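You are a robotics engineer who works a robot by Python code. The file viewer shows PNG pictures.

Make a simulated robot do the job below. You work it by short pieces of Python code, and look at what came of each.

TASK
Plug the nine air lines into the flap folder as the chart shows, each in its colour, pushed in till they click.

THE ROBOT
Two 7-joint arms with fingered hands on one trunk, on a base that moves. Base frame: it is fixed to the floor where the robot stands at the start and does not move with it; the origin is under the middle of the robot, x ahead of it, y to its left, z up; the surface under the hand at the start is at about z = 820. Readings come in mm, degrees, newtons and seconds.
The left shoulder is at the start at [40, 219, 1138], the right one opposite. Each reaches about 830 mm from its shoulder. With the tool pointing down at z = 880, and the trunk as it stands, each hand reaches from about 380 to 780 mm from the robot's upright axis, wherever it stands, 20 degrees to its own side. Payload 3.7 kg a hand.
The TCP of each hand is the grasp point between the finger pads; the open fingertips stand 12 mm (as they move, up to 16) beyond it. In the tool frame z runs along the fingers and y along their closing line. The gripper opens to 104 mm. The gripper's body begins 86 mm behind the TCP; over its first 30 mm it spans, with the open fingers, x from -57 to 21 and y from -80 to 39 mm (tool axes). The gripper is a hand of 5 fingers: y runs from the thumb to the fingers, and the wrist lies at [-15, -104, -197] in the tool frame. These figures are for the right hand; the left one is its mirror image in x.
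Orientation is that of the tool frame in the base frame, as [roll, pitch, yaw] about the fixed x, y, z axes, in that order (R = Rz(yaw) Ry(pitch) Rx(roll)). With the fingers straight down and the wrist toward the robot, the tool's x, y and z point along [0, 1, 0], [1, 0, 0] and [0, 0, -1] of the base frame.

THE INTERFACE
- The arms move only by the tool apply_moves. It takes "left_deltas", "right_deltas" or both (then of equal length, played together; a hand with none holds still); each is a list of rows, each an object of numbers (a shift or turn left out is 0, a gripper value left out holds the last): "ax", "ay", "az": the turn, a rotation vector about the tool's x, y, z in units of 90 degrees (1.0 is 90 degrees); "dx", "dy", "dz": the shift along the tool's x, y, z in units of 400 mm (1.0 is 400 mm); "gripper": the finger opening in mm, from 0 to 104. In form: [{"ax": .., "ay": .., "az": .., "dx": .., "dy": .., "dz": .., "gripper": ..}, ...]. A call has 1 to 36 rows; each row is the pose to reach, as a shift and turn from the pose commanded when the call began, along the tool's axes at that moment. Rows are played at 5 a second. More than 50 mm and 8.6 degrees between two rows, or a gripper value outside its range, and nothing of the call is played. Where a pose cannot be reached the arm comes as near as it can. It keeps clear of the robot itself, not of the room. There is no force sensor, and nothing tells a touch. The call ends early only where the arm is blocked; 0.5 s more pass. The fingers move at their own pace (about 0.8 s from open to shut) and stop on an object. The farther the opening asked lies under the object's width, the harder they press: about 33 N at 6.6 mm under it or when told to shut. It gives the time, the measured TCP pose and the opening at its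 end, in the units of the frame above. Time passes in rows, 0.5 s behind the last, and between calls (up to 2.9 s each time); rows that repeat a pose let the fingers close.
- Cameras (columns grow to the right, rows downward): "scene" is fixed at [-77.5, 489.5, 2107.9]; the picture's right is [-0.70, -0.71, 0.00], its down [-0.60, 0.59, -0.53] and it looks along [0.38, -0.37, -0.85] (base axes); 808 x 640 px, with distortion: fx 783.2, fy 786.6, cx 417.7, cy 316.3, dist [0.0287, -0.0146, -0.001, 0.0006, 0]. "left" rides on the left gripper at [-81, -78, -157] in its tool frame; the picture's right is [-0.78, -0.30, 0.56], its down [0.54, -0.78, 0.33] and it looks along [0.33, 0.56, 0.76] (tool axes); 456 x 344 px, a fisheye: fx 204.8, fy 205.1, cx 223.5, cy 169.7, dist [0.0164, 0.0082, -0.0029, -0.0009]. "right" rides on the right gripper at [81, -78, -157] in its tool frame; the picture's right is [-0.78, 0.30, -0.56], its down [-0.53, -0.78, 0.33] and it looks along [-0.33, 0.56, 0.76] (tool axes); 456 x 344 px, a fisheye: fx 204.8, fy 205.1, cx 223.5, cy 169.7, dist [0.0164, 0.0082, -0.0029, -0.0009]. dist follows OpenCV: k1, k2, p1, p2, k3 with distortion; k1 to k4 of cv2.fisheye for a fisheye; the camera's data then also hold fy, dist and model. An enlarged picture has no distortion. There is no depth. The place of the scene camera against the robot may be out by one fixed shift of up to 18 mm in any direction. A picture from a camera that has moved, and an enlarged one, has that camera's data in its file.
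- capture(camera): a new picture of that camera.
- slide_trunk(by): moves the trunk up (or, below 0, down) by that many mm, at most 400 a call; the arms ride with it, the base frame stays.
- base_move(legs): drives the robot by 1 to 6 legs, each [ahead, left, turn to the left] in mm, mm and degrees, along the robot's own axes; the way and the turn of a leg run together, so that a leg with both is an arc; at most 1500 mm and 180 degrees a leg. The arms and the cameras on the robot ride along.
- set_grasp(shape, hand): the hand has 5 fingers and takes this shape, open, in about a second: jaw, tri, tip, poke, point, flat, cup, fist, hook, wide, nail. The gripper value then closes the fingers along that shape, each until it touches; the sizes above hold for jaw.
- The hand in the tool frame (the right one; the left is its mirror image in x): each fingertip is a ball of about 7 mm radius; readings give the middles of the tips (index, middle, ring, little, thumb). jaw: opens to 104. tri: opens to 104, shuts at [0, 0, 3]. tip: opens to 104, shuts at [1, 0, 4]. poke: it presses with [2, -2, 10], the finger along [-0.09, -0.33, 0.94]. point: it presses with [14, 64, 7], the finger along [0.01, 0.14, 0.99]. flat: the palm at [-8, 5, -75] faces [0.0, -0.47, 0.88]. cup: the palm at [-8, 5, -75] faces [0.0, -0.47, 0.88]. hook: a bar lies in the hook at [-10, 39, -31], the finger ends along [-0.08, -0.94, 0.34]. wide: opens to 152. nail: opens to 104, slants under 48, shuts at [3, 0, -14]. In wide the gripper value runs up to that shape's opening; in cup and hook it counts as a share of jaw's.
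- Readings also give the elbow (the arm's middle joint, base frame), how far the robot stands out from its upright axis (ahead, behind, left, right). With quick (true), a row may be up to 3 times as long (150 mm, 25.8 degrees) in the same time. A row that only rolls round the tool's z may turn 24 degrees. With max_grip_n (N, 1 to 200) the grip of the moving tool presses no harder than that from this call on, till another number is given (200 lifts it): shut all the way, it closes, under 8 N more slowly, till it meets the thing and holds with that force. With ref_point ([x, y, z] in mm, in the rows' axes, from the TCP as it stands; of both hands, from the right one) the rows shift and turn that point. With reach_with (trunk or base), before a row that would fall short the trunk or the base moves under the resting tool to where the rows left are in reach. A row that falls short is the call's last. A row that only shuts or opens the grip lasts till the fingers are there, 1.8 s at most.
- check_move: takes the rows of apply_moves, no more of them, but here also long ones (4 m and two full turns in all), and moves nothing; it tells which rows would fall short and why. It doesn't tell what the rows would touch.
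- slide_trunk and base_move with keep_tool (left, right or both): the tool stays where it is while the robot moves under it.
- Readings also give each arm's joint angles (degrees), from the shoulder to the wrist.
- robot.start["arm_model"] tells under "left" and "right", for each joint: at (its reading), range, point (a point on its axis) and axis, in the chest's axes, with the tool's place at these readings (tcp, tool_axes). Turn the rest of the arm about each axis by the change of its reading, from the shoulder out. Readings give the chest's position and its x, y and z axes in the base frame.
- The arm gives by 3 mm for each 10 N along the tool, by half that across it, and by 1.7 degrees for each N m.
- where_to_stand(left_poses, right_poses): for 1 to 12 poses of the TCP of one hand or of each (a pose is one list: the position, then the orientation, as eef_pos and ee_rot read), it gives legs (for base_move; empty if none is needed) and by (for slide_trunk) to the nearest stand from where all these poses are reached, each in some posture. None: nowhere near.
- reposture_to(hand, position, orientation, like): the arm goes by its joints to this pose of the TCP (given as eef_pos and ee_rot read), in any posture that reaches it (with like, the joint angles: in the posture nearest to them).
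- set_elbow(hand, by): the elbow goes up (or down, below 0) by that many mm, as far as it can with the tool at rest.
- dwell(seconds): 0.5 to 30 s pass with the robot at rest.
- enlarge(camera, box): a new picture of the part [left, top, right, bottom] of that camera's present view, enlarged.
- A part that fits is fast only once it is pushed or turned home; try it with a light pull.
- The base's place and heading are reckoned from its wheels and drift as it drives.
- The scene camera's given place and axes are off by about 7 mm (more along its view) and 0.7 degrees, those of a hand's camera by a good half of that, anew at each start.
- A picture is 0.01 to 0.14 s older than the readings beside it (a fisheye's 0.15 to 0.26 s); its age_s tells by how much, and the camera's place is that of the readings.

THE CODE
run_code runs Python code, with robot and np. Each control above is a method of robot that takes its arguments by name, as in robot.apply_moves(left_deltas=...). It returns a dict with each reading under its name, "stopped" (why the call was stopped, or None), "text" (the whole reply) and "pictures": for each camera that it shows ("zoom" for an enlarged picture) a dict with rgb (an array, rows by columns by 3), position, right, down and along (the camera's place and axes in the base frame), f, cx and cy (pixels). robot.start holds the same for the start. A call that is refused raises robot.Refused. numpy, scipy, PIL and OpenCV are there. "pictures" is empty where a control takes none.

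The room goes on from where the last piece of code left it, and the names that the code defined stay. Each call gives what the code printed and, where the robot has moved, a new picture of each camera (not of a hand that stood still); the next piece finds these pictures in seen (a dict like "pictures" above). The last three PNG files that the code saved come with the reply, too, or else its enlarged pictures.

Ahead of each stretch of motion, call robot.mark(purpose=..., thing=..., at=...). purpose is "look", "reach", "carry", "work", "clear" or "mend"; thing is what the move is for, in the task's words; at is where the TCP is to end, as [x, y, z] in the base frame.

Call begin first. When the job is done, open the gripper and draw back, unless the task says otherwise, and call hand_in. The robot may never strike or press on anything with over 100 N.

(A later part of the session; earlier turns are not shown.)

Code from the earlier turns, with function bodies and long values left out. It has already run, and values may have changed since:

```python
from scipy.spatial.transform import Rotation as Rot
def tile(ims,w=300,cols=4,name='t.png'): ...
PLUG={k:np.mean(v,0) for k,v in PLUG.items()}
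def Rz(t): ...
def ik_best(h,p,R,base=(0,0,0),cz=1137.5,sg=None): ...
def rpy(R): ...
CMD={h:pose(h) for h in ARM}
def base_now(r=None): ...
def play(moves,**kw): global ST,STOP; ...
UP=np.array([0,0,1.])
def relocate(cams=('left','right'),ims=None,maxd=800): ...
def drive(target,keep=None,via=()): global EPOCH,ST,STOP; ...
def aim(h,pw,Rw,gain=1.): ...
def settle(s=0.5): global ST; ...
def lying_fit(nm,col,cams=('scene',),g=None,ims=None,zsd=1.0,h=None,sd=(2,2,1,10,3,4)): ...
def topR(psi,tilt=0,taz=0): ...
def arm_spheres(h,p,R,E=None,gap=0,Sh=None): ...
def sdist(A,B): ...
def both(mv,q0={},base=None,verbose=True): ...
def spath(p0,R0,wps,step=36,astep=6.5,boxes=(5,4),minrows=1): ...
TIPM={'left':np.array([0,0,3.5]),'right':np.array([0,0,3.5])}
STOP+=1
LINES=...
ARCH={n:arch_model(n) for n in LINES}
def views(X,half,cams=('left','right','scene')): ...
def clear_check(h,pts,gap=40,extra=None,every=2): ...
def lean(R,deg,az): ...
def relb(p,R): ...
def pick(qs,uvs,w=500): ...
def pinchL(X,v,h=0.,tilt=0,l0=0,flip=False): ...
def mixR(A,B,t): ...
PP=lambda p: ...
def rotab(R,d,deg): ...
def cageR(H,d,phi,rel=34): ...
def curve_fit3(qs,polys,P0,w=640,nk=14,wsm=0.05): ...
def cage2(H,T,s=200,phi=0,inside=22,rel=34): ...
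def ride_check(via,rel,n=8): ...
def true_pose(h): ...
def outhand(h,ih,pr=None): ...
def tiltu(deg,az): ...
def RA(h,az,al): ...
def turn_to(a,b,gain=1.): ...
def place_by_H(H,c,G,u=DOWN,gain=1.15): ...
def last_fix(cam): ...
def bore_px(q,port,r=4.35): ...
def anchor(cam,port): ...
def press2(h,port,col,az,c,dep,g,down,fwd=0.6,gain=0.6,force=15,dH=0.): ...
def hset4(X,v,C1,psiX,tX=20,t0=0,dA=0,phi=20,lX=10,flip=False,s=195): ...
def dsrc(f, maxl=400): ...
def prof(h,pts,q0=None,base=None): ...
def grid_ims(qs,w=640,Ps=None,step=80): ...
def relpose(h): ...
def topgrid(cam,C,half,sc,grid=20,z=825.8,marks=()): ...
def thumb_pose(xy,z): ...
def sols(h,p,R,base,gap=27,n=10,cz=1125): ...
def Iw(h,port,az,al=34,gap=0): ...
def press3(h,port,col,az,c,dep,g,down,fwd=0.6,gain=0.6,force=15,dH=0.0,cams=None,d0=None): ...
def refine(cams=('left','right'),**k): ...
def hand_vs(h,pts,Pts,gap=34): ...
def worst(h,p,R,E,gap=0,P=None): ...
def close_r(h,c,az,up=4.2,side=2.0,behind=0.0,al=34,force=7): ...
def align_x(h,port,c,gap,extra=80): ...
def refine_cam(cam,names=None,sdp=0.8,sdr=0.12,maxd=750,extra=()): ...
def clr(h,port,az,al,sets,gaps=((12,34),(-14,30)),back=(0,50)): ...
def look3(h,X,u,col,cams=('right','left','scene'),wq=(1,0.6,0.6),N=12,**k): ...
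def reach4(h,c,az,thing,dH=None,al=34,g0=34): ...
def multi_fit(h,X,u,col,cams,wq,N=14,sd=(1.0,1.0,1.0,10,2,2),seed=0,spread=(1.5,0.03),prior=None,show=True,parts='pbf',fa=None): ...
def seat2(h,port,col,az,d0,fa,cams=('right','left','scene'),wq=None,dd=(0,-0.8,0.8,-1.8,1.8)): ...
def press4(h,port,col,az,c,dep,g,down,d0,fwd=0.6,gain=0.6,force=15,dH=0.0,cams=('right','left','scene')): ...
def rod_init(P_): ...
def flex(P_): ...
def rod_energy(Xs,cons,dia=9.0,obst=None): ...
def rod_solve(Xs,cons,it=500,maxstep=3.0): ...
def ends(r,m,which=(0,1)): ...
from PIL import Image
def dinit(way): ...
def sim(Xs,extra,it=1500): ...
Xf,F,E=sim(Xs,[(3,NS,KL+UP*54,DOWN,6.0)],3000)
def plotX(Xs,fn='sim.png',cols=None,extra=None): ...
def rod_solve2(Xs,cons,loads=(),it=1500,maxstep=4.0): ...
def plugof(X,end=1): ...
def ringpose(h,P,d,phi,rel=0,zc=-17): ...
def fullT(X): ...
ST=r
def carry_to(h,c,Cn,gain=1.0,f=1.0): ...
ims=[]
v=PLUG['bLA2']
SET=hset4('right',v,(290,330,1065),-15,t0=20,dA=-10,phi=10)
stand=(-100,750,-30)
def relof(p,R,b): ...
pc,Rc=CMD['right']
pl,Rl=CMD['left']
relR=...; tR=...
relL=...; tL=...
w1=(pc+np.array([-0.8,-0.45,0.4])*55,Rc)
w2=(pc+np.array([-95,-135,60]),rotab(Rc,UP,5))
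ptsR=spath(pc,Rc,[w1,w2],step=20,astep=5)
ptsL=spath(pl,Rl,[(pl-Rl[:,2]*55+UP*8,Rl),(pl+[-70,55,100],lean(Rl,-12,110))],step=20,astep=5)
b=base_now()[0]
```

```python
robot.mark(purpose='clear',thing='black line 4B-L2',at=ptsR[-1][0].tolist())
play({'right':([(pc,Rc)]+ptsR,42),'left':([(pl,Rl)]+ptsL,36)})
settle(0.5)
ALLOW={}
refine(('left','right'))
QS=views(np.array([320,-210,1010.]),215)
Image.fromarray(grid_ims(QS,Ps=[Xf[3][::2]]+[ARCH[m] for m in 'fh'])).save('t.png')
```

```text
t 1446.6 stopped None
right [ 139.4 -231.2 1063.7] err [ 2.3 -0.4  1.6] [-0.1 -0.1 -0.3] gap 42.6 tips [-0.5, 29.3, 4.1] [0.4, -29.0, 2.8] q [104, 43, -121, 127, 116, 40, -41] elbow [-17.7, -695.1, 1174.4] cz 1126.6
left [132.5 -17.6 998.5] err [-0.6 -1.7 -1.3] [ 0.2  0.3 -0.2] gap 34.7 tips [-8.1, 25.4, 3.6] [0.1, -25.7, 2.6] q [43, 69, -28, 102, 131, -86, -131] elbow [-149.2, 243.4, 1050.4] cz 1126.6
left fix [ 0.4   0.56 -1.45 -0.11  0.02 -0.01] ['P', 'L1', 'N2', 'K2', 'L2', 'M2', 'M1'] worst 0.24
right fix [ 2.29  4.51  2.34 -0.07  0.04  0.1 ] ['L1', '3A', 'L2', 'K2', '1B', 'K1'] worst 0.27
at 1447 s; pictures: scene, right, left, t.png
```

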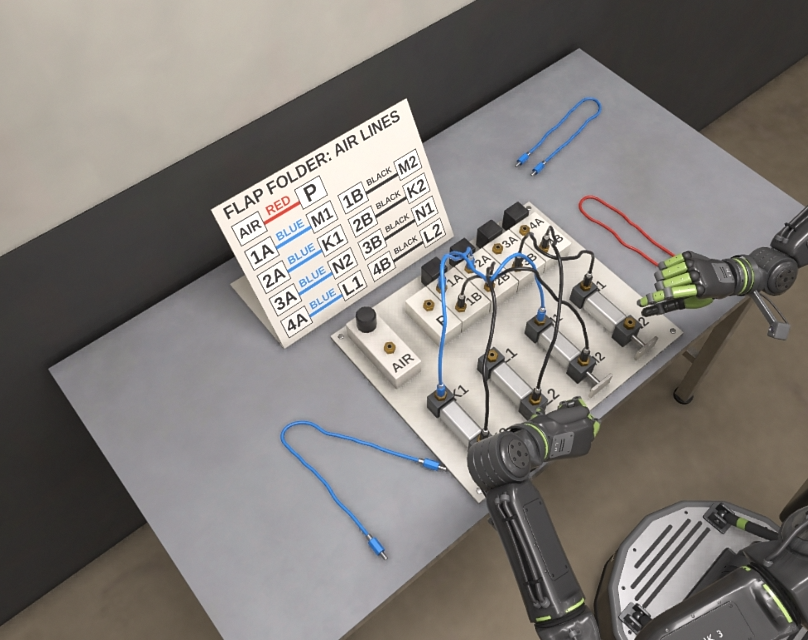

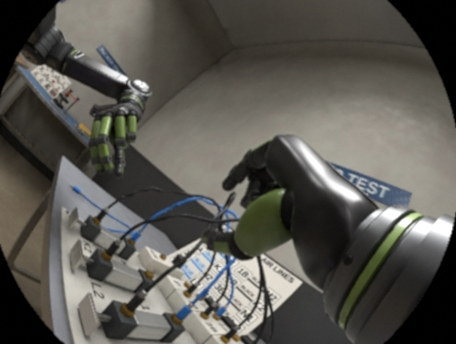

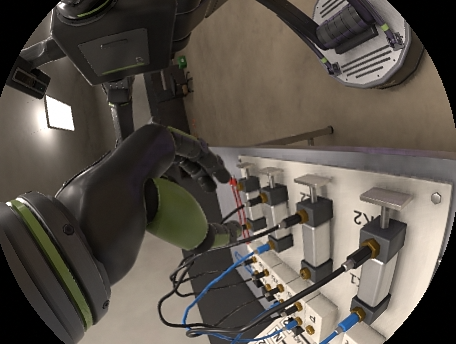

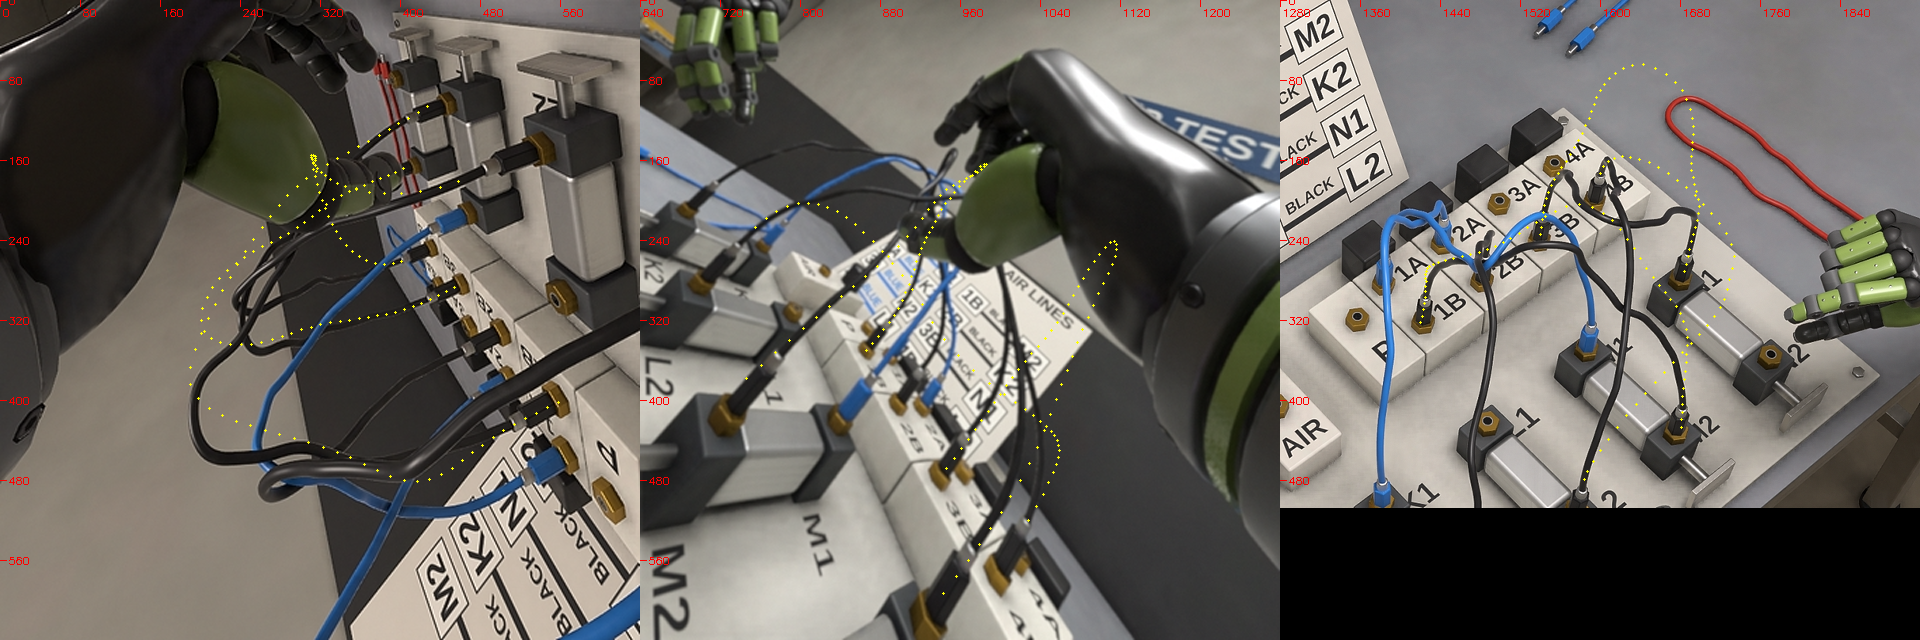

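```python
def trace3(m,polys,mid,nk=10):
    a,b_=LINES[m][:2]
    P0=np.array([PP(a)+UP*36,PP(a)+UP*70]+[np.array(x,float) for x in mid]+[PP(b_)+UP*70,PP(b_)+UP*36])
    T=curve_fit3(QS,polys,P0,nk=nk)
    print(m,len(T)*10,T[::4].round(0).astype(int).tolist())
    return np.vstack([[PP(a)+UP*z for z in (0,10,20,30)],T,[PP(b_)+UP*z for z in (30,20,10,0)]])
print(LINES['d'],LINES['h'],LINES['f'])
nd=trace3('d',[[(400,258),(350,272),(280,285),(248,298),(245,285),(270,250),(310,222),(370,203),(440,185),(490,168)],
 [(1028,520),(1040,470),(1038,420),(1020,340),(1000,270),(940,200),(880,190),(820,200),(770,225),(745,240)],
 [(1600,180),(1608,160),(1612,185),(1626,225),(1630,270),(1626,330),(1612,400),(1590,460),(1581,493)]],[(380,-300,1040),(320,-230,1065),(250,-140,1040)])
nh=trace3('h',[[(425,297),(400,305),(350,325),(300,345),(255,352),(240,325),(255,280),(300,225),(340,190),(385,175)],
 None,
 [(1542,215),(1550,190),(1565,175),(1572,190),(1590,210),(1620,222),(1660,222),(1685,211),(1696,222),(1690,255)]],[(400,-240,1040),(370,-210,1100),(335,-250,1060),(310,-310,1000)])
Image.fromarray(grid_ims(QS,Ps=[nd,nh])).save('t.png')
```

```text
('4B', 'L2', 'black') ('3B', 'N1', 'black') ('1B', 'M2', 'black')
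rms 1.55
d 520 [[413, -340, 912], [406, -331, 950], [388, -313, 981], [370, -287, 1006], [356, -260, 1030], [329, -238, 1050], [310, -215, 1077], [289, -187, 1087], [263, -170, 1062], [240, -145, 1041], [225, -118, 1016], [219, -99, 981], [215, -84, 944]]
rms 0.76
h 540 [[421, -268, 915], [420, -278, 952], [385, -270, 969], [373, -247, 990], [390, -230, 1021], [375, -221, 1056], [351, -203, 1083], [323, -182, 1097], [297, -204, 1080], [290, -236, 1058], [297, -269, 1037], [295, -296, 1008], [291, -312, 972], [294, -317, 932]]
at 1447 s; pictures: t.png
```

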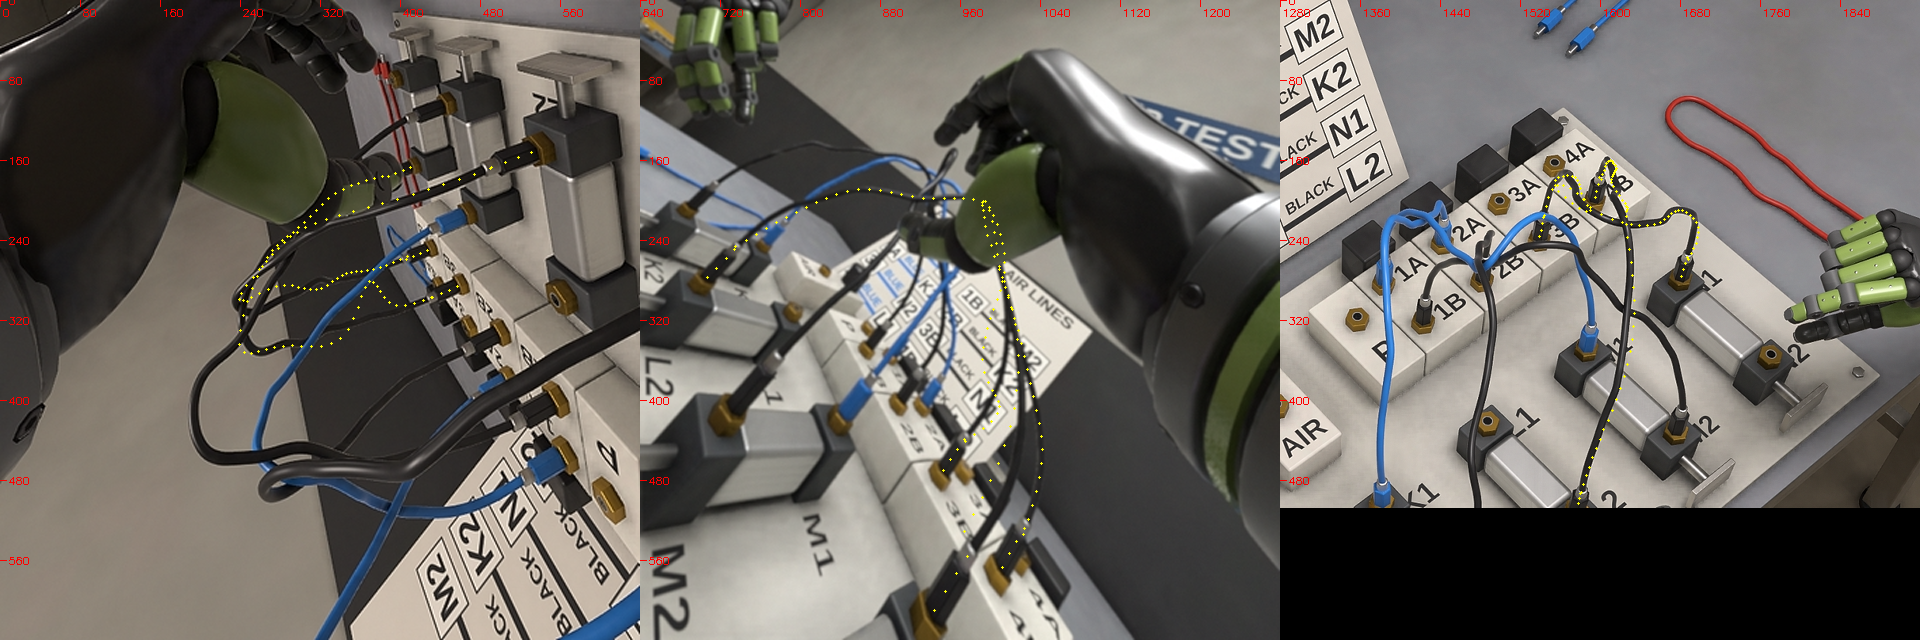

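```python
ARCH['d']=nd;ARCH['h']=nh
AP=np.vstack([ARCH[m] for m in 'abdefh'])
robot.mark(purpose='reach',thing='blue line for 3A-N2',at=SET[0][1].tolist())
drive((-100,750,-30),via=[(-335,-150,0),(-325,380,-18)])
ALLOW={}
ims=[];relocate(ims=ims)
print(true_pose('left')[0],true_pose('right')[0])
```

```text
legs [[-56.2, 129.2, 0.3], [-73.3, 527.2, -18.0], [55.2, 430.3, -12.0]] now [-97.2 753.7 -31.1] stopped None t 1454.4 [('left', [393.0, 759.0, 998.0]), ('right', [292.0, 571.0, 1063.0])]
few ports 0
[389.58447564 757.94619669 999.10037373] [ 291.28358491  567.54424512 1061.9089717 ]
at 1454 s; pictures: scene, right, left
```

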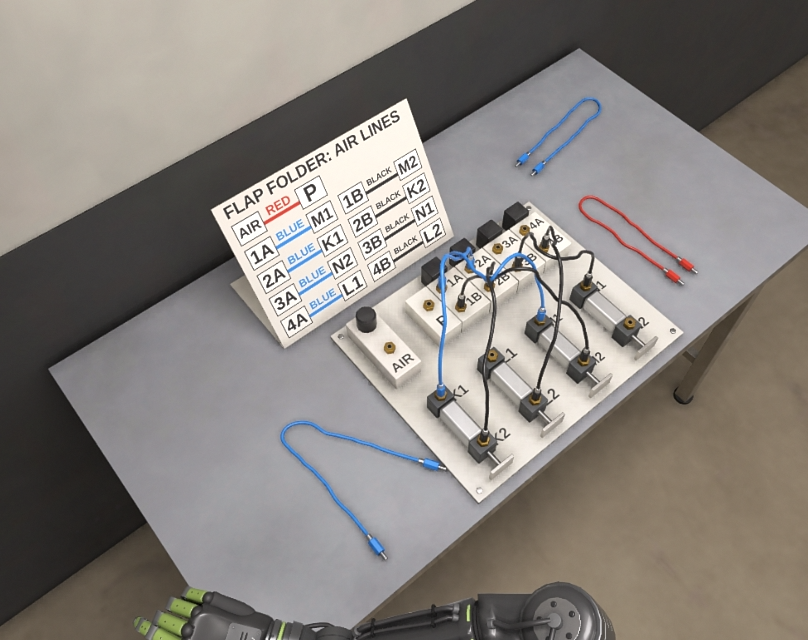

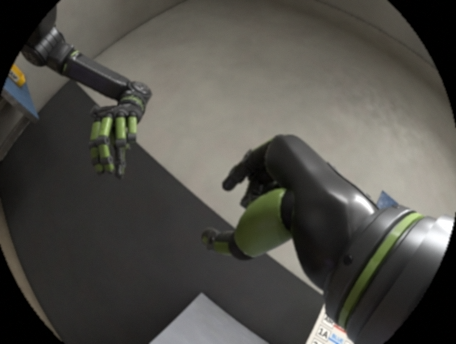

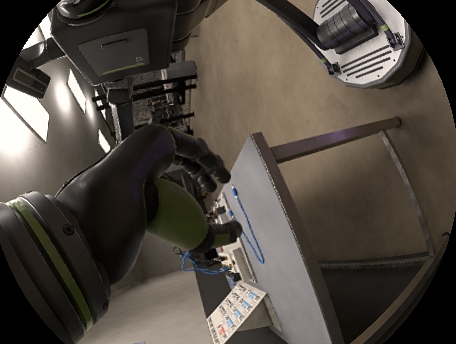

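```python
def repost(h,p,R,like=None,sg=-1):
    global ST,STOP
    if like is None: like=ik_best(h,p,R,base_now()[0],sg=sg)[1]
    r=robot.reposture_to(hand=h,position=[float(x) for x in p],orientation=[float(x) for x in rpy(R)],like=[float(x) for x in like])
    ST=r;STOP+=1;CMD[h]=(np.array(p,float),R)
    print(h,r['stopped'],r['time'],r[h+'_eef_pos'],r[h+'_joint angles'],r[h+'_elbow'])
_,p1,R1=pinchL('right',v,85,20)
t=aim('right',p1,R1)
m,Q_,E_=ik_best('right',*t,base_now()[0],sg=-1);print(m,Q_.round(),E_.round())
pHw=SET[2][1]+np.array([20,75,75]);tl=aim('left',pHw,SET[2][2])
m2,Q2_,E2_=ik_best('left',*tl,base_now()[0],sg=-1);print(m2,Q2_.round(),E2_.round(),sdist(arm_spheres('left',*tl,E2_,50),arm_spheres('right',*t,E_,30)))
robot.mark(purpose='reach',thing='blue plug of line 3A-N2',at=t[0].tolist())
repost('right',*t,like=Q_)
```

```text
25.505536788814325 [ 102.   44. -113.  114.   53.  -89.  146.] [ -79.  248. 1181.]
26.53211135825336 [ 90.  34. -83. 117.  48. -88.  99.] [ 369.  917. 1140.] (np.float64(105.86404412640988), (np.int64(25), np.int64(23)))
right None 1459.0 [227.0, 288.4, 919.5] [99.8, 45.0, -107.7, 114.1, 53.2, -92.3, 143.4] [-87.4, 246.2, 1161.7]
at 1459 s; pictures: scene, right
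```

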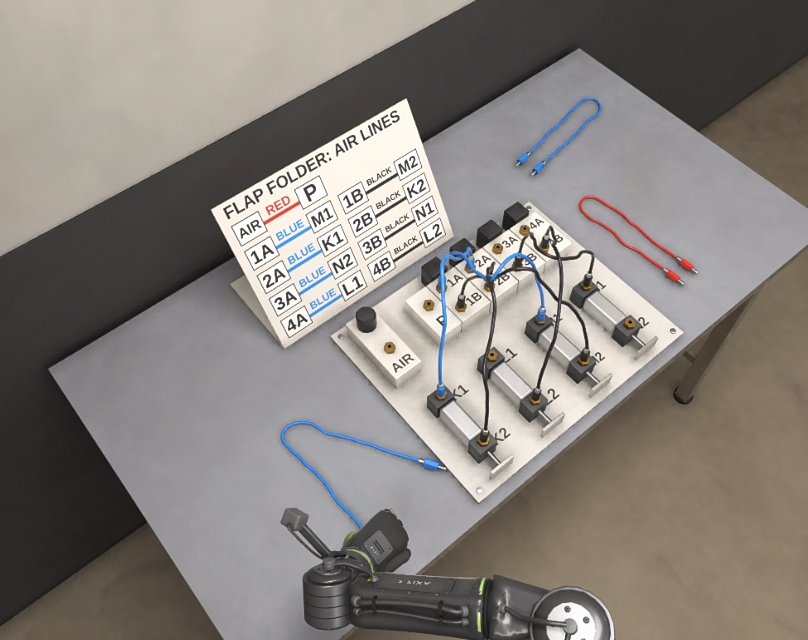

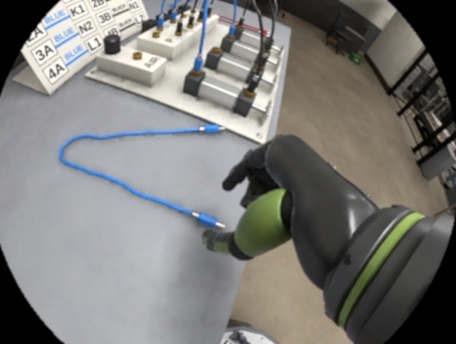

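```python
robot.mark(purpose='reach',thing='blue line for 3A-N2 (left hand waits for the tube)',at=tl[0].tolist())
repost('left',*tl,like=Q2_)
r=robot.set_grasp(shape='tip',hand='left');ST=r
ims=[];relocate(ims=ims)
refine(('left','right'))
ims=[];v0=PLUG['bLA2'].copy();cR=lying_fit('bLA2','blue',cams=('right',),g=v0,ims=ims,h='right',sd=(5,5,1,10,3,4))
tile(ims,400,2);print(v0)
```

```text
left None 1464.8 [364.9, 547.9, 995.5] [89.0, 33.4, -79.7, 117.4, 48.4, -90.7, 96.5] [368.3, 916.0, 1125.9]
drift [0.08 6.47 0.71] n [('left', 1), ('right', 3)] rms 0.54
drift [-4.01  4.43  0.98] n [('left', 1), ('right', 6)] rms 0.58
left fix [ 0.9   0.26  0.13  0.   -0.02  0.03] ['AIR'] worst 0.0
right fix [-0.27  0.89  1.22  0.07  0.   -0.02] ['AIR', 'L1', 'K2', 'K1', 'L2', '1B', '1A'] worst 0.19
bLA2 ('right',) [231.6 283.8 174.5] z 829.7 pitch -0.6 roll -1 score 1.23 next [-0. -0. -0.]
[231.50480518 283.52404455 174.37410672]
at 1475 s; pictures: scene, left, t.png
```

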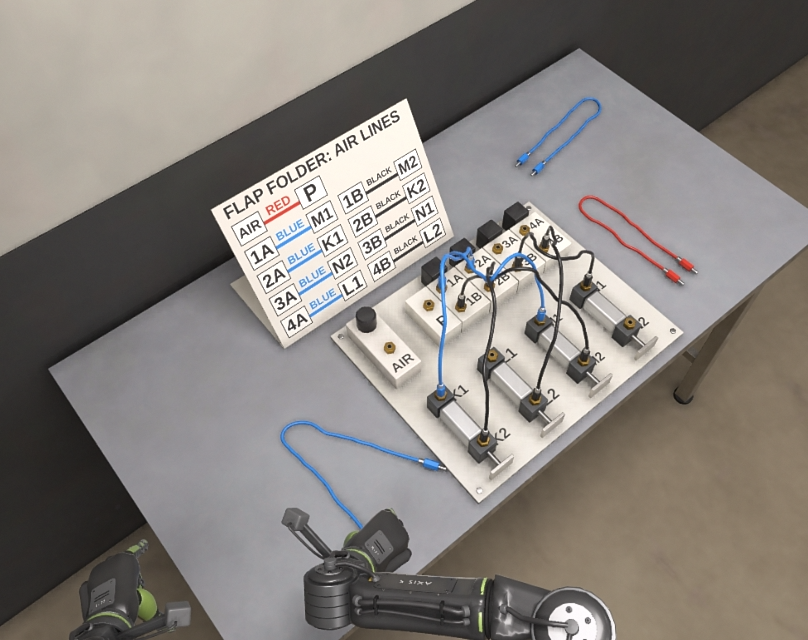

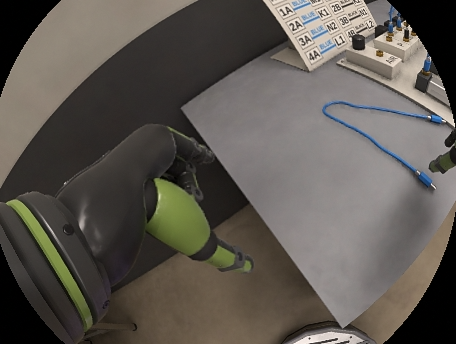

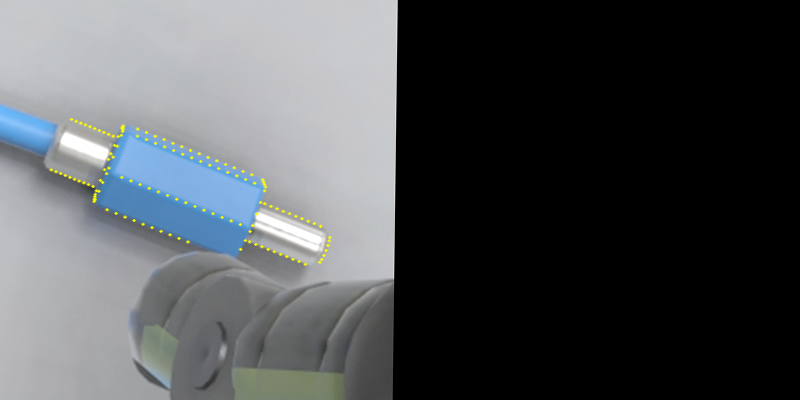

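```python
v=PLUG['bLA2'].copy()
_,p1,R1=pinchL('right',v,18,20)
t=aim('right',p1,R1)
pts=spath(*CMD['right'],[t],step=16,boxes=(3,3))
robot.mark(purpose='reach',thing='blue plug of line 3A-N2',at=t[0].tolist())
play({'right':(pts,list(np.linspace(40,27,len(pts))))});settle(0.5)
refine(('right',))
ims=[];cR=lying_fit('bLA2','blue',cams=('right',),g=v,ims=ims,h='right')
v=PLUG['bLA2'].copy()
pt,Rt=true_pose('right');print('plug in tool',Rt.T@(cR[0]-pt),ST['right_fingertips'],TIPM)
tile(ims,400,2)
```

```text
t 1480.3 stopped None
right [226.9 273.1 850.2] err [ 0.7 -1.4  0.3] [-0. -0. -0.] gap 25.9 tips [0.7, 20.5, 3.8] [0.4, -20.7, 3.0] q [92, 44, -111, 110, 45, -87, 147] elbow [-80.2, 246.2, 1130.4] cz 1130.0
right fix [-0.16  0.61  0.42  0.12 -0.04  0.04] ['AIR', 'K2', 'K1', 'P', '1B', '1A', 'M1'] worst 0.19
bLA2 ('right',) [231.4 283.8 174.1] z 829.7 pitch 0.8 roll -0 score 1.24 next [0. 0. 0.]
plug in tool [-7.61391787 -0.06269787 20.62615077] [[0.7, 20.5, 3.8], [-8.3, -4.3, -46.6], [-25.2, -7.3, -54.5], [-36.2, -8.8, -62.5], [0.4, -20.7, 3.0]] {'left': array([ 0.3, -0.3,  4. ]), 'right': array([0. , 0. , 3.5])}
at 1486 s; pictures: scene, right, t.png
```

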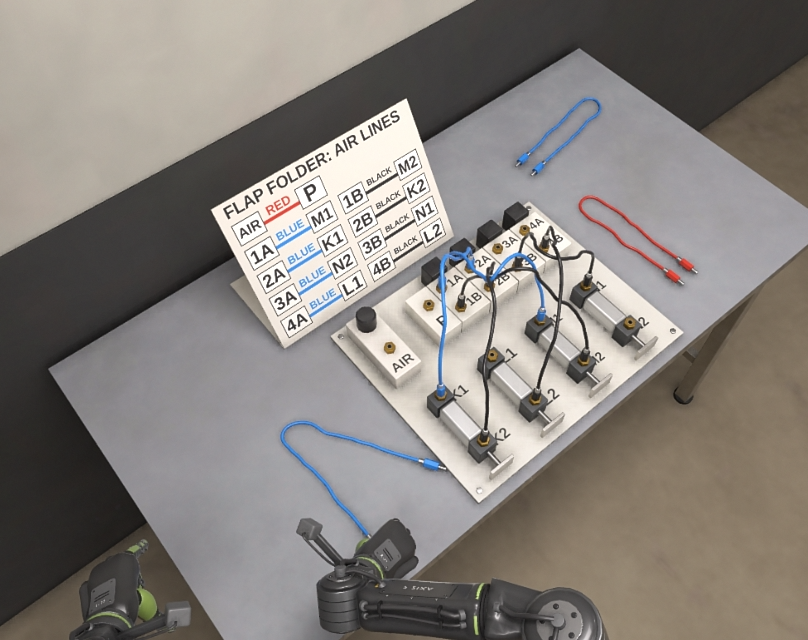

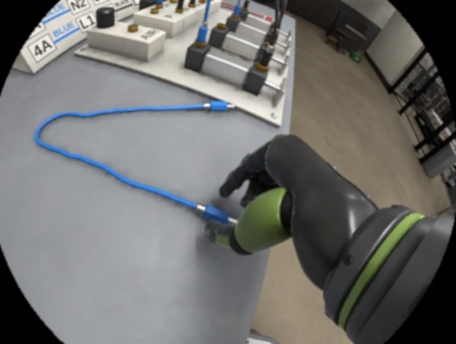

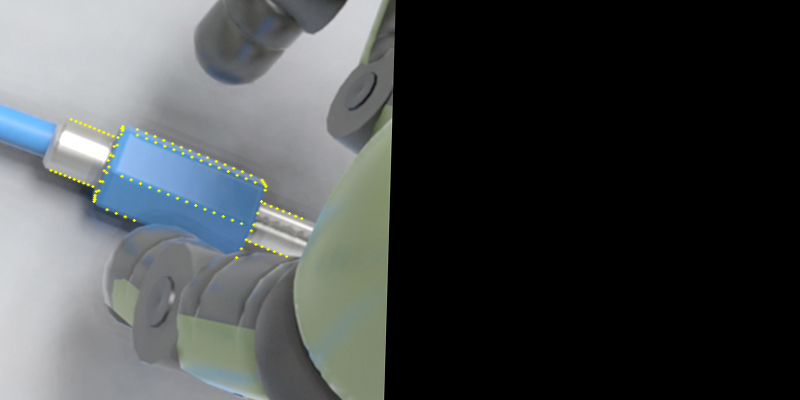

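```python
_,p1,R1=pinchL('right',v,-1.2,20)
t=aim('right',p1,R1)
pts=spath(*CMD['right'],[t],step=8,boxes=(2,2))
robot.mark(purpose='reach',thing='blue plug of line 3A-N2',at=t[0].tolist())
play({'right':(pts+[t,t],[27]*len(pts)+[20,0])},max_grip_n=12);settle(0.5)
ims=[];cR=lying_fit('bLA2','blue',cams=('right',),g=v,ims=ims,h='right')
pt,Rt=true_pose('right');print('plug in tool',Rt.T@(cR[0]-pt),ST['right_fingertips'],ST['right_finger_gap'])
tile(ims,400,2)
```

```text
t 1490.4 stopped None
right [224.8 275.  831. ] err [-0.1  0.3  1.1] [ 0.  -0.1  0.3] gap 17.2 tips [1.3, 12.1, 2.8] [1.3, -11.7, 2.3] q [89, 44, -112, 110, 42, -86, 148] elbow [-79.4, 243.5, 1119.1] cz 1130.0
bLA2 ('right',) [232.9 284.4 172.7] z 829.5 pitch 0.4 roll -5 score 1.24 next [0. 0. 0.]
plug in tool [ 1.41906022 -0.22492375  2.91421564] [[1.3, 12.1, 2.8], [-7.8, -2.8, -59.0], [-24.7, -6.6, -64.7], [-37.1, -6.3, -69.6], [1.5, -11.0, 2.1]] 16.5
at 1493 s; pictures: scene, right, t.png
```

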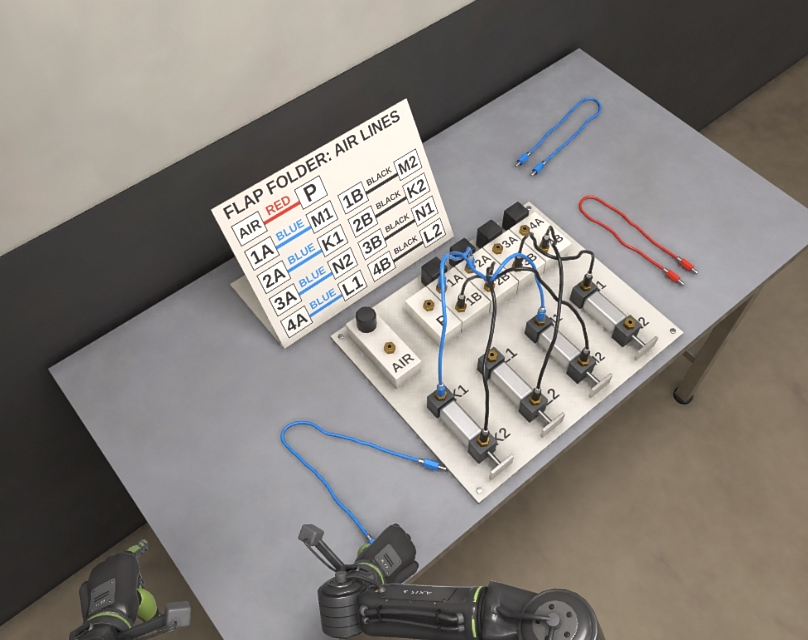

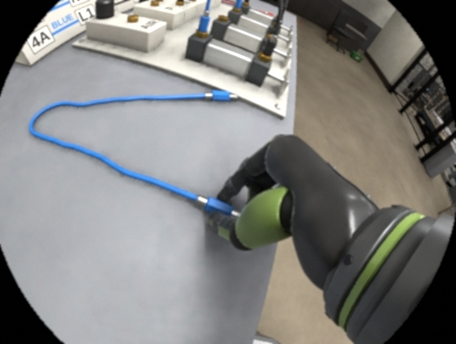

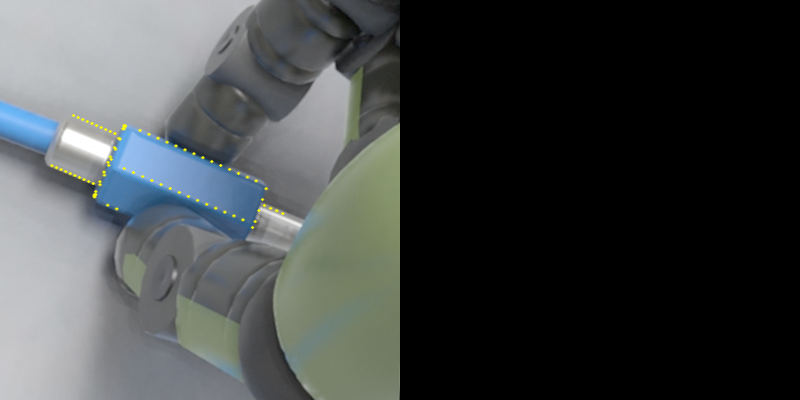

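```python
SET=hset4('right',v,(290,330,1065),-15,t0=20,dA=-10,phi=10)
t=aim('right',*SET[1][1:]);pc,Rc=CMD['right']
w0=(pc+UP*35,Rc);w1=(pc*0.55+t[0]*0.45+UP*30+[0,15,0],mixR(Rc,t[1],0.3))
pts=spath(pc,Rc,[w0,w1,t],step=22,astep=5.5,boxes=(5,4))
both({'right':pts})
robot.mark(purpose='carry',thing='blue line 3A-N2, up to the left hand',at=t[0].tolist())
play({'right':(pts,None)});settle(0.6)
print(ST['right_fingertips'],ST['right_finger_gap'])
QS=views(np.array([335,430,960.]),170)
Image.fromarray(grid_ims(QS)).save('t.png')
```

```text
right 25 rows; min margin 25 end 30 jump 10 q [123, 55, -117, 101, 102, -38, 34] elbow [-160.  247. 1231.]
  arms gap 86 at row 11 spheres [25, 25] end 141
t 1500.4 stopped None
right [ 285.9  317.  1067. ] err [ 1.7 -1.3  0.6] [ 0.1 -0.1 -0.4] gap 16.1 tips [1.3, 12.1, 2.8] [0.1, -12.4, 2.5] q [110, 57, -98, 100, 94, -47, 37] elbow [-157.0, 235.6, 1187.6] cz 1123.9
[[1.3, 12.1, 2.8], [-7.8, -2.8, -59.0], [-25.2, -4.3, -65.7], [-37.1, -6.3, -69.6], [0.1, -12.4, 2.5]] 15.6
at 1502 s; pictures: scene, right, t.png
```

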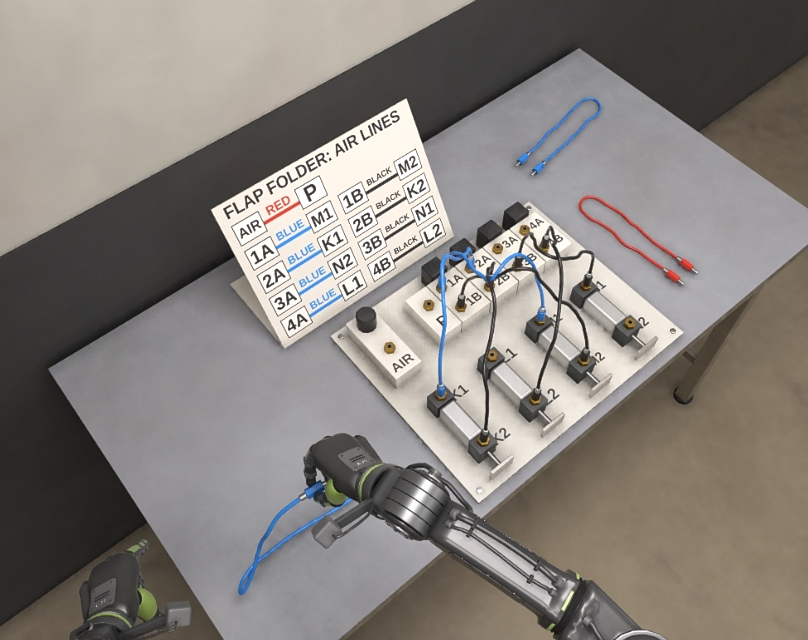

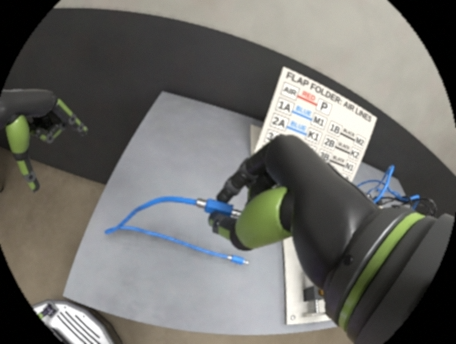

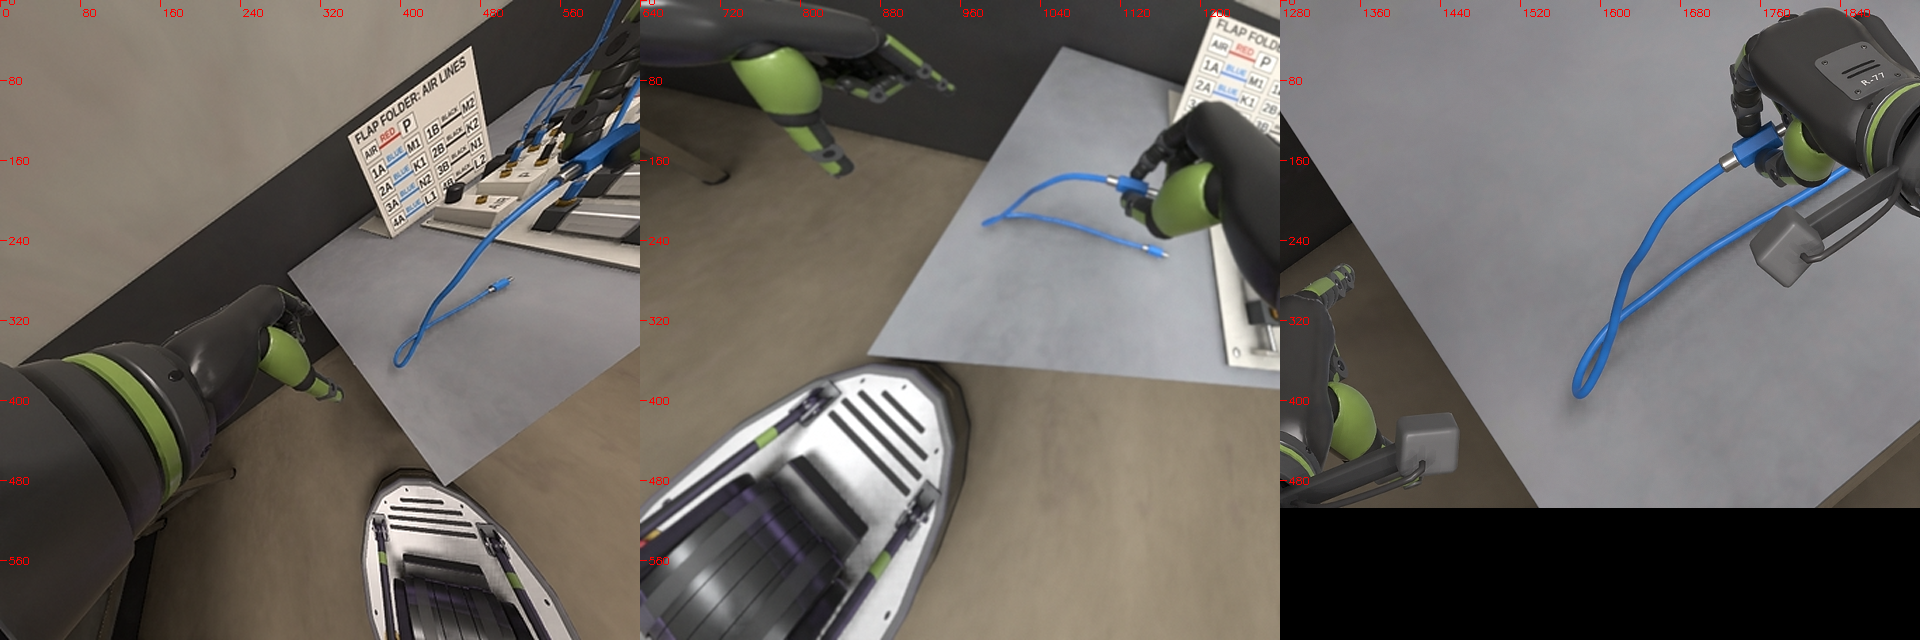

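```python
polys=[[(595,158),(560,182),(520,207),(490,233),(465,268),(440,292),(425,325),(412,352),(402,365)],
[(1131,185),(1100,178),(1065,177),(1035,190),(1010,208),(985,222)],
[(1757,145),(1720,168),(1675,203),(1650,238),(1628,275),(1617,315),(1600,360),(1583,393)]]
refine(('left','right'))
QS=views(np.array([335,430,960.]),170)
Xc=pick(QS,[p[0] for p in polys],w=640);Xb=pick(QS,[p[-1] for p in polys],w=640)
P0=np.array([Xc,Xc*0.7+Xb*0.3+UP*25,Xc*0.35+Xb*0.65+UP*20,Xb])
T=curve_fit3(QS,polys,P0,nk=8)
print(len(T),T[::2].round(0).tolist())
Image.fromarray(grid_ims(QS,Ps=[T])).save('t.png')
pH,RH=cage2('left',T,198,10)
print(pH,RH.round(2),ik_best('left',pH,RH,base_now()[0],sg=-1)[0],sdist(arm_spheres('left',pH,RH,None,44),arm_spheres('right',*true_pose('right'),None,15))[0],(lambda S:(S[:,2]-S[:,3]).min())(arm_spheres('left',pH,RH,None,44)))
```

```text
left fix [ 0.92  0.28  0.13  0.   -0.01  0.02] ['AIR'] worst 0.0
right no ports; last fix kept
picked [ 288.9  330.  1063.3] [2.1 1.2 1. ]
picked [310.8 480.5 875.2] [2.6 2.3 1.4]
rms 1.27
26 [[288.0, 327.0, 1061.0], [296.0, 343.0, 1053.0], [304.0, 360.0, 1045.0], [307.0, 378.0, 1037.0], [308.0, 392.0, 1023.0], [310.0, 402.0, 1006.0], [315.0, 410.0, 988.0], [319.0, 419.0, 970.0], [315.0, 430.0, 955.0], [309.0, 442.0, 940.0], [306.0, 454.0, 925.0], [306.0, 466.0, 908.0], [307.0, 476.0, 891.0]]
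[309.71804208 448.72863959 909.32613048] [[-0.34  0.91  0.22]
 [ 0.89  0.39 -0.25]
 [-0.31  0.11 -0.94]] 16.665004165002927 22.529499561567555 895.2906014824017
at 1509 s; pictures: t.png
```

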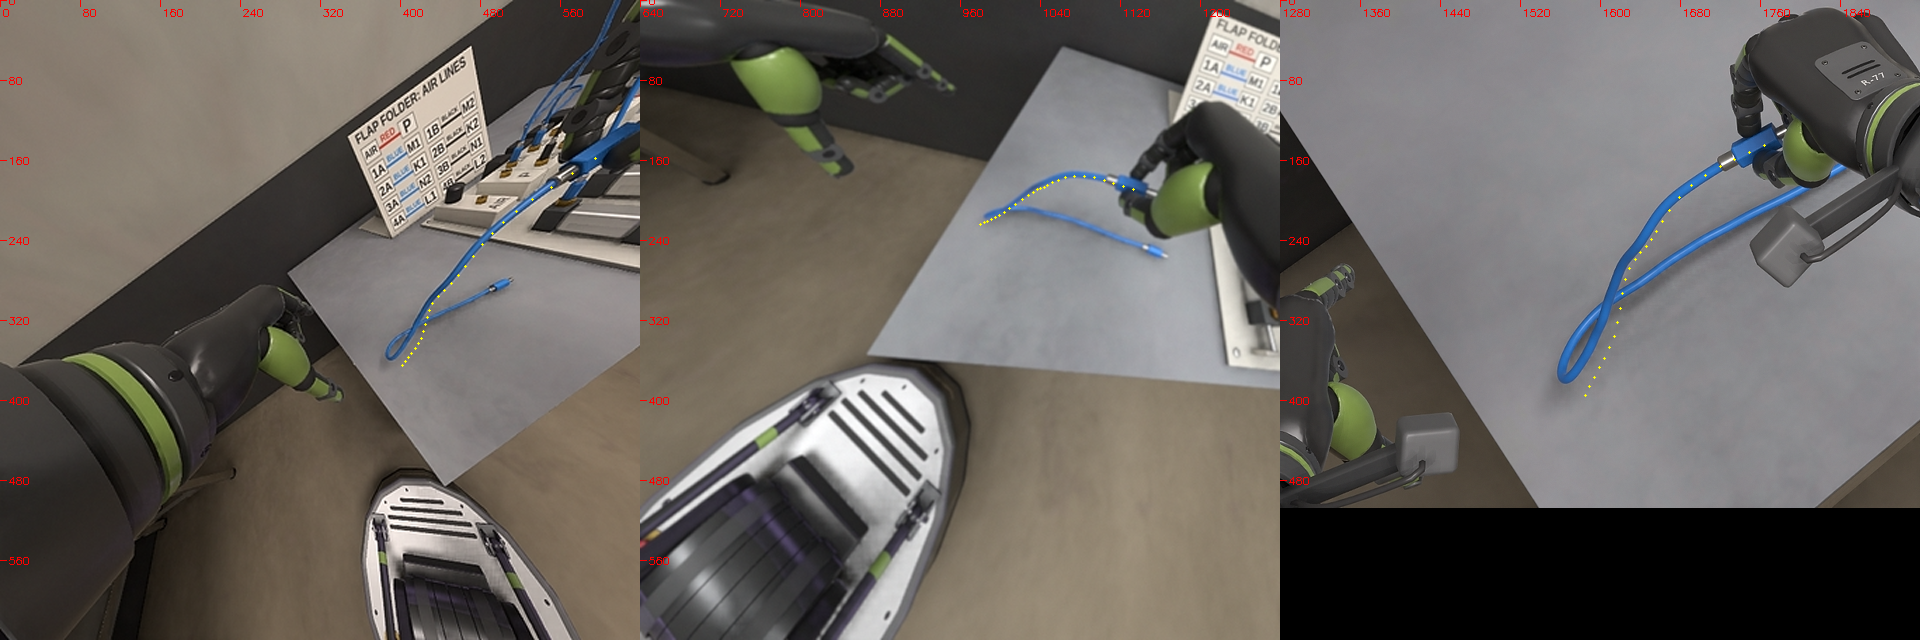

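```python
polys=[[(595,158),(560,181),(520,204),(488,230),(462,265),(436,290),(418,325),(402,348),(390,359)],
[(1131,185),(1100,176),(1065,175),(1035,187),(1010,205),(986,217)],
[(1757,145),(1720,166),(1673,200),(1645,232),(1621,265),(1608,305),(1588,348),(1567,380)]]
T=curve_fit3(QS,polys,P0+[5,0,0],nk=7)
print(len(T),T[::2].round(0).tolist())
QS=views(np.array([335,430,960.]),170)
Image.fromarray(grid_ims(QS,Ps=[T])).save('t.png')
SR=arm_spheres('right',*true_pose('right'),None,15)
d=T[12]-T[23];d/=np.linalg.norm(d);print(d)
for yaw in (0,-15):
 for phi in (-10,0,10):
  for rel in (34,22):
    RH=cageR('left',Rz(np.radians(yaw))@d,phi,rel);pH=T[20]+RH[:,2]*18
    print(yaw,phi,rel,RH[:,2].round(2),round(ik_best('left',pH,RH,base_now()[0],sg=-1)[0]),round(sdist(arm_spheres('left',pH,RH,None,44),SR)[0]),round(sdist(arm_spheres('left',pH-RH[:,2]*50,RH,None,44),SR)[0]))
```

```text
rms 1.79
27 [[288.0, 327.0, 1061.0], [297.0, 343.0, 1054.0], [305.0, 360.0, 1047.0], [310.0, 376.0, 1037.0], [311.0, 391.0, 1023.0], [315.0, 401.0, 1007.0], [321.0, 409.0, 989.0], [323.0, 419.0, 972.0], [321.0, 430.0, 956.0], [319.0, 440.0, 939.0], [320.0, 449.0, 921.0], [322.0, 459.0, 903.0], [324.0, 470.0, 887.0], [326.0, 482.0, 871.0]]
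[-0.01993889 -0.50422167  0.86334405]
0 -10 34 [-0.16 -0.42 -0.89] 40 84 95
0 -10 22 [-0.18 -0.59 -0.78] 38 120 136
0 0 34 [-0.02 -0.43 -0.9 ] 35 74 83
0 0 22 [-0.02 -0.61 -0.79] 35 111 121
0 10 34 [ 0.13 -0.43 -0.89] 26 65 75
0 10 22 [ 0.14 -0.61 -0.78] 25 101 110
-15 -10 34 [-0.26 -0.36 -0.89] 44 103 110
-15 -10 22 [-0.33 -0.52 -0.78] 40 135 153
-15 0 34 [-0.13 -0.41 -0.9 ] 41 97 100
-15 0 22 [-0.18 -0.58 -0.79] 37 130 142
-15 10 34 [ 0.01 -0.45 -0.89] 37 91 93
-15 10 22 [-0.02 -0.62 -0.78] 35 124 133
at 1513 s; pictures: t.png
```

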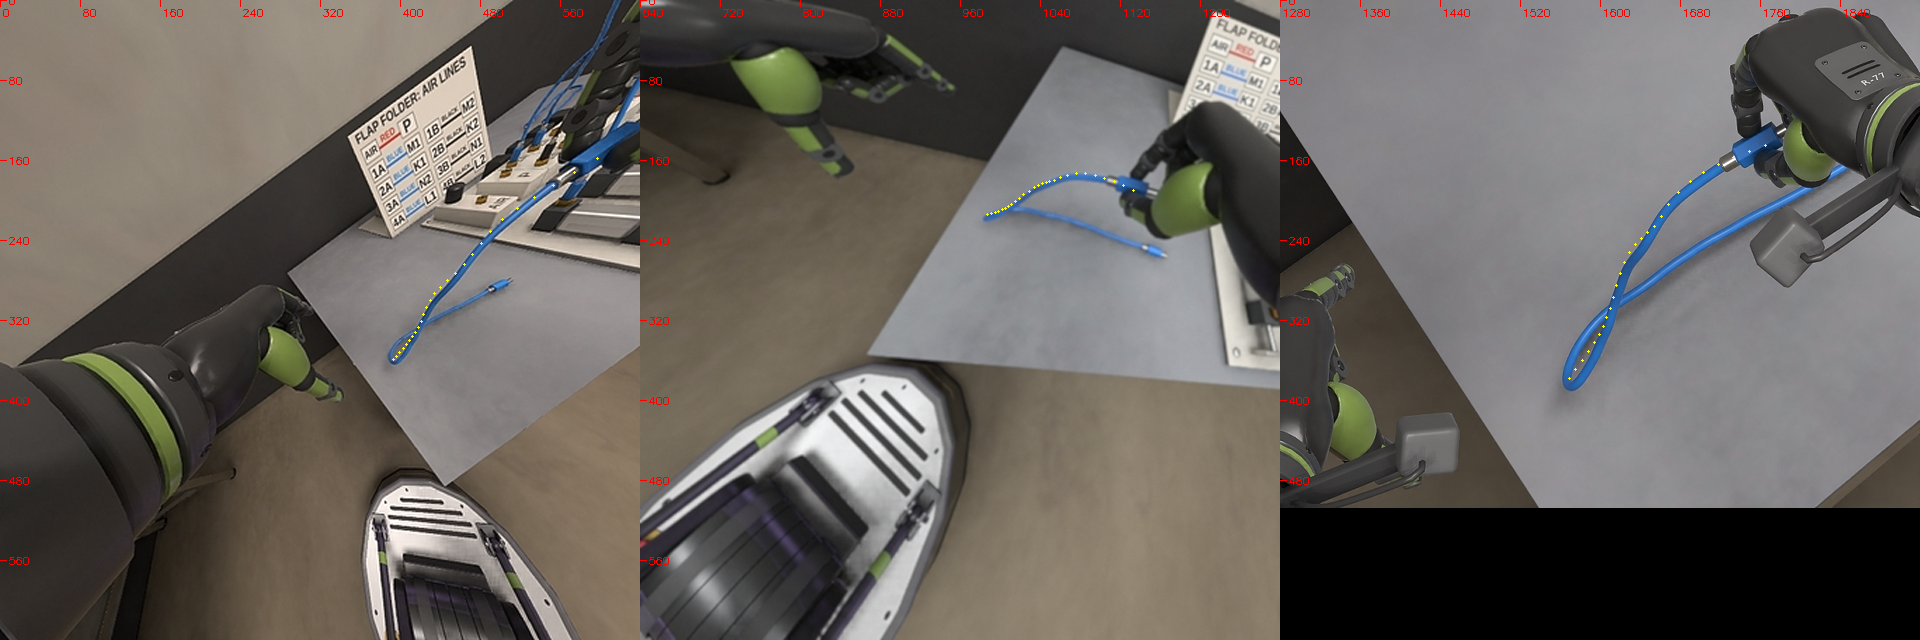

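```python
RH=cageR('left',Rz(np.radians(-5))@d,0,30);pH=T[20]+[-3,0,0]+RH[:,2]*18
t=aim('left',pH,RH)
pts=spath(*CMD['left'],[(t[0]-t[1][:,2]*55,t[1]),t],step=20,astep=4.5,boxes=(4,3))
both({'left':pts})
robot.mark(purpose='reach',thing='blue line 3A-N2, its tube',at=t[0].tolist())
play({'left':(pts,list(np.linspace(70,40,len(pts))))})
pt,Rt=true_pose('left')
QS2=views(pt+Rt[:,2]*-12,60)
Image.fromarray(grid_ims(QS2,Ps=[T])).save('t.png')
print(ST['right_finger_gap'])
```

```text
left 14 rows; min margin 26 end 32 jump 4 q [75, 15, -83, 102, 32, -83, 119] elbow [ 343.  824. 1044.]
  arms gap 92 at row 13 spheres [25, 8] end 92
t 1519.5 stopped None
left [315.8 428.8 903.7] err [-0.4  0.1  0.4] [ 0.3 -0.2  0.1] gap 38.1 tips [0.1, 26.9, 4.0] [-0.3, -27.6, 2.4] q [74, 16, -83, 103, 31, -83, 119] elbow [342.0, 827.2, 1044.3] cz 1127.6
14.5
at 1521 s; pictures: scene, left, t.png
```

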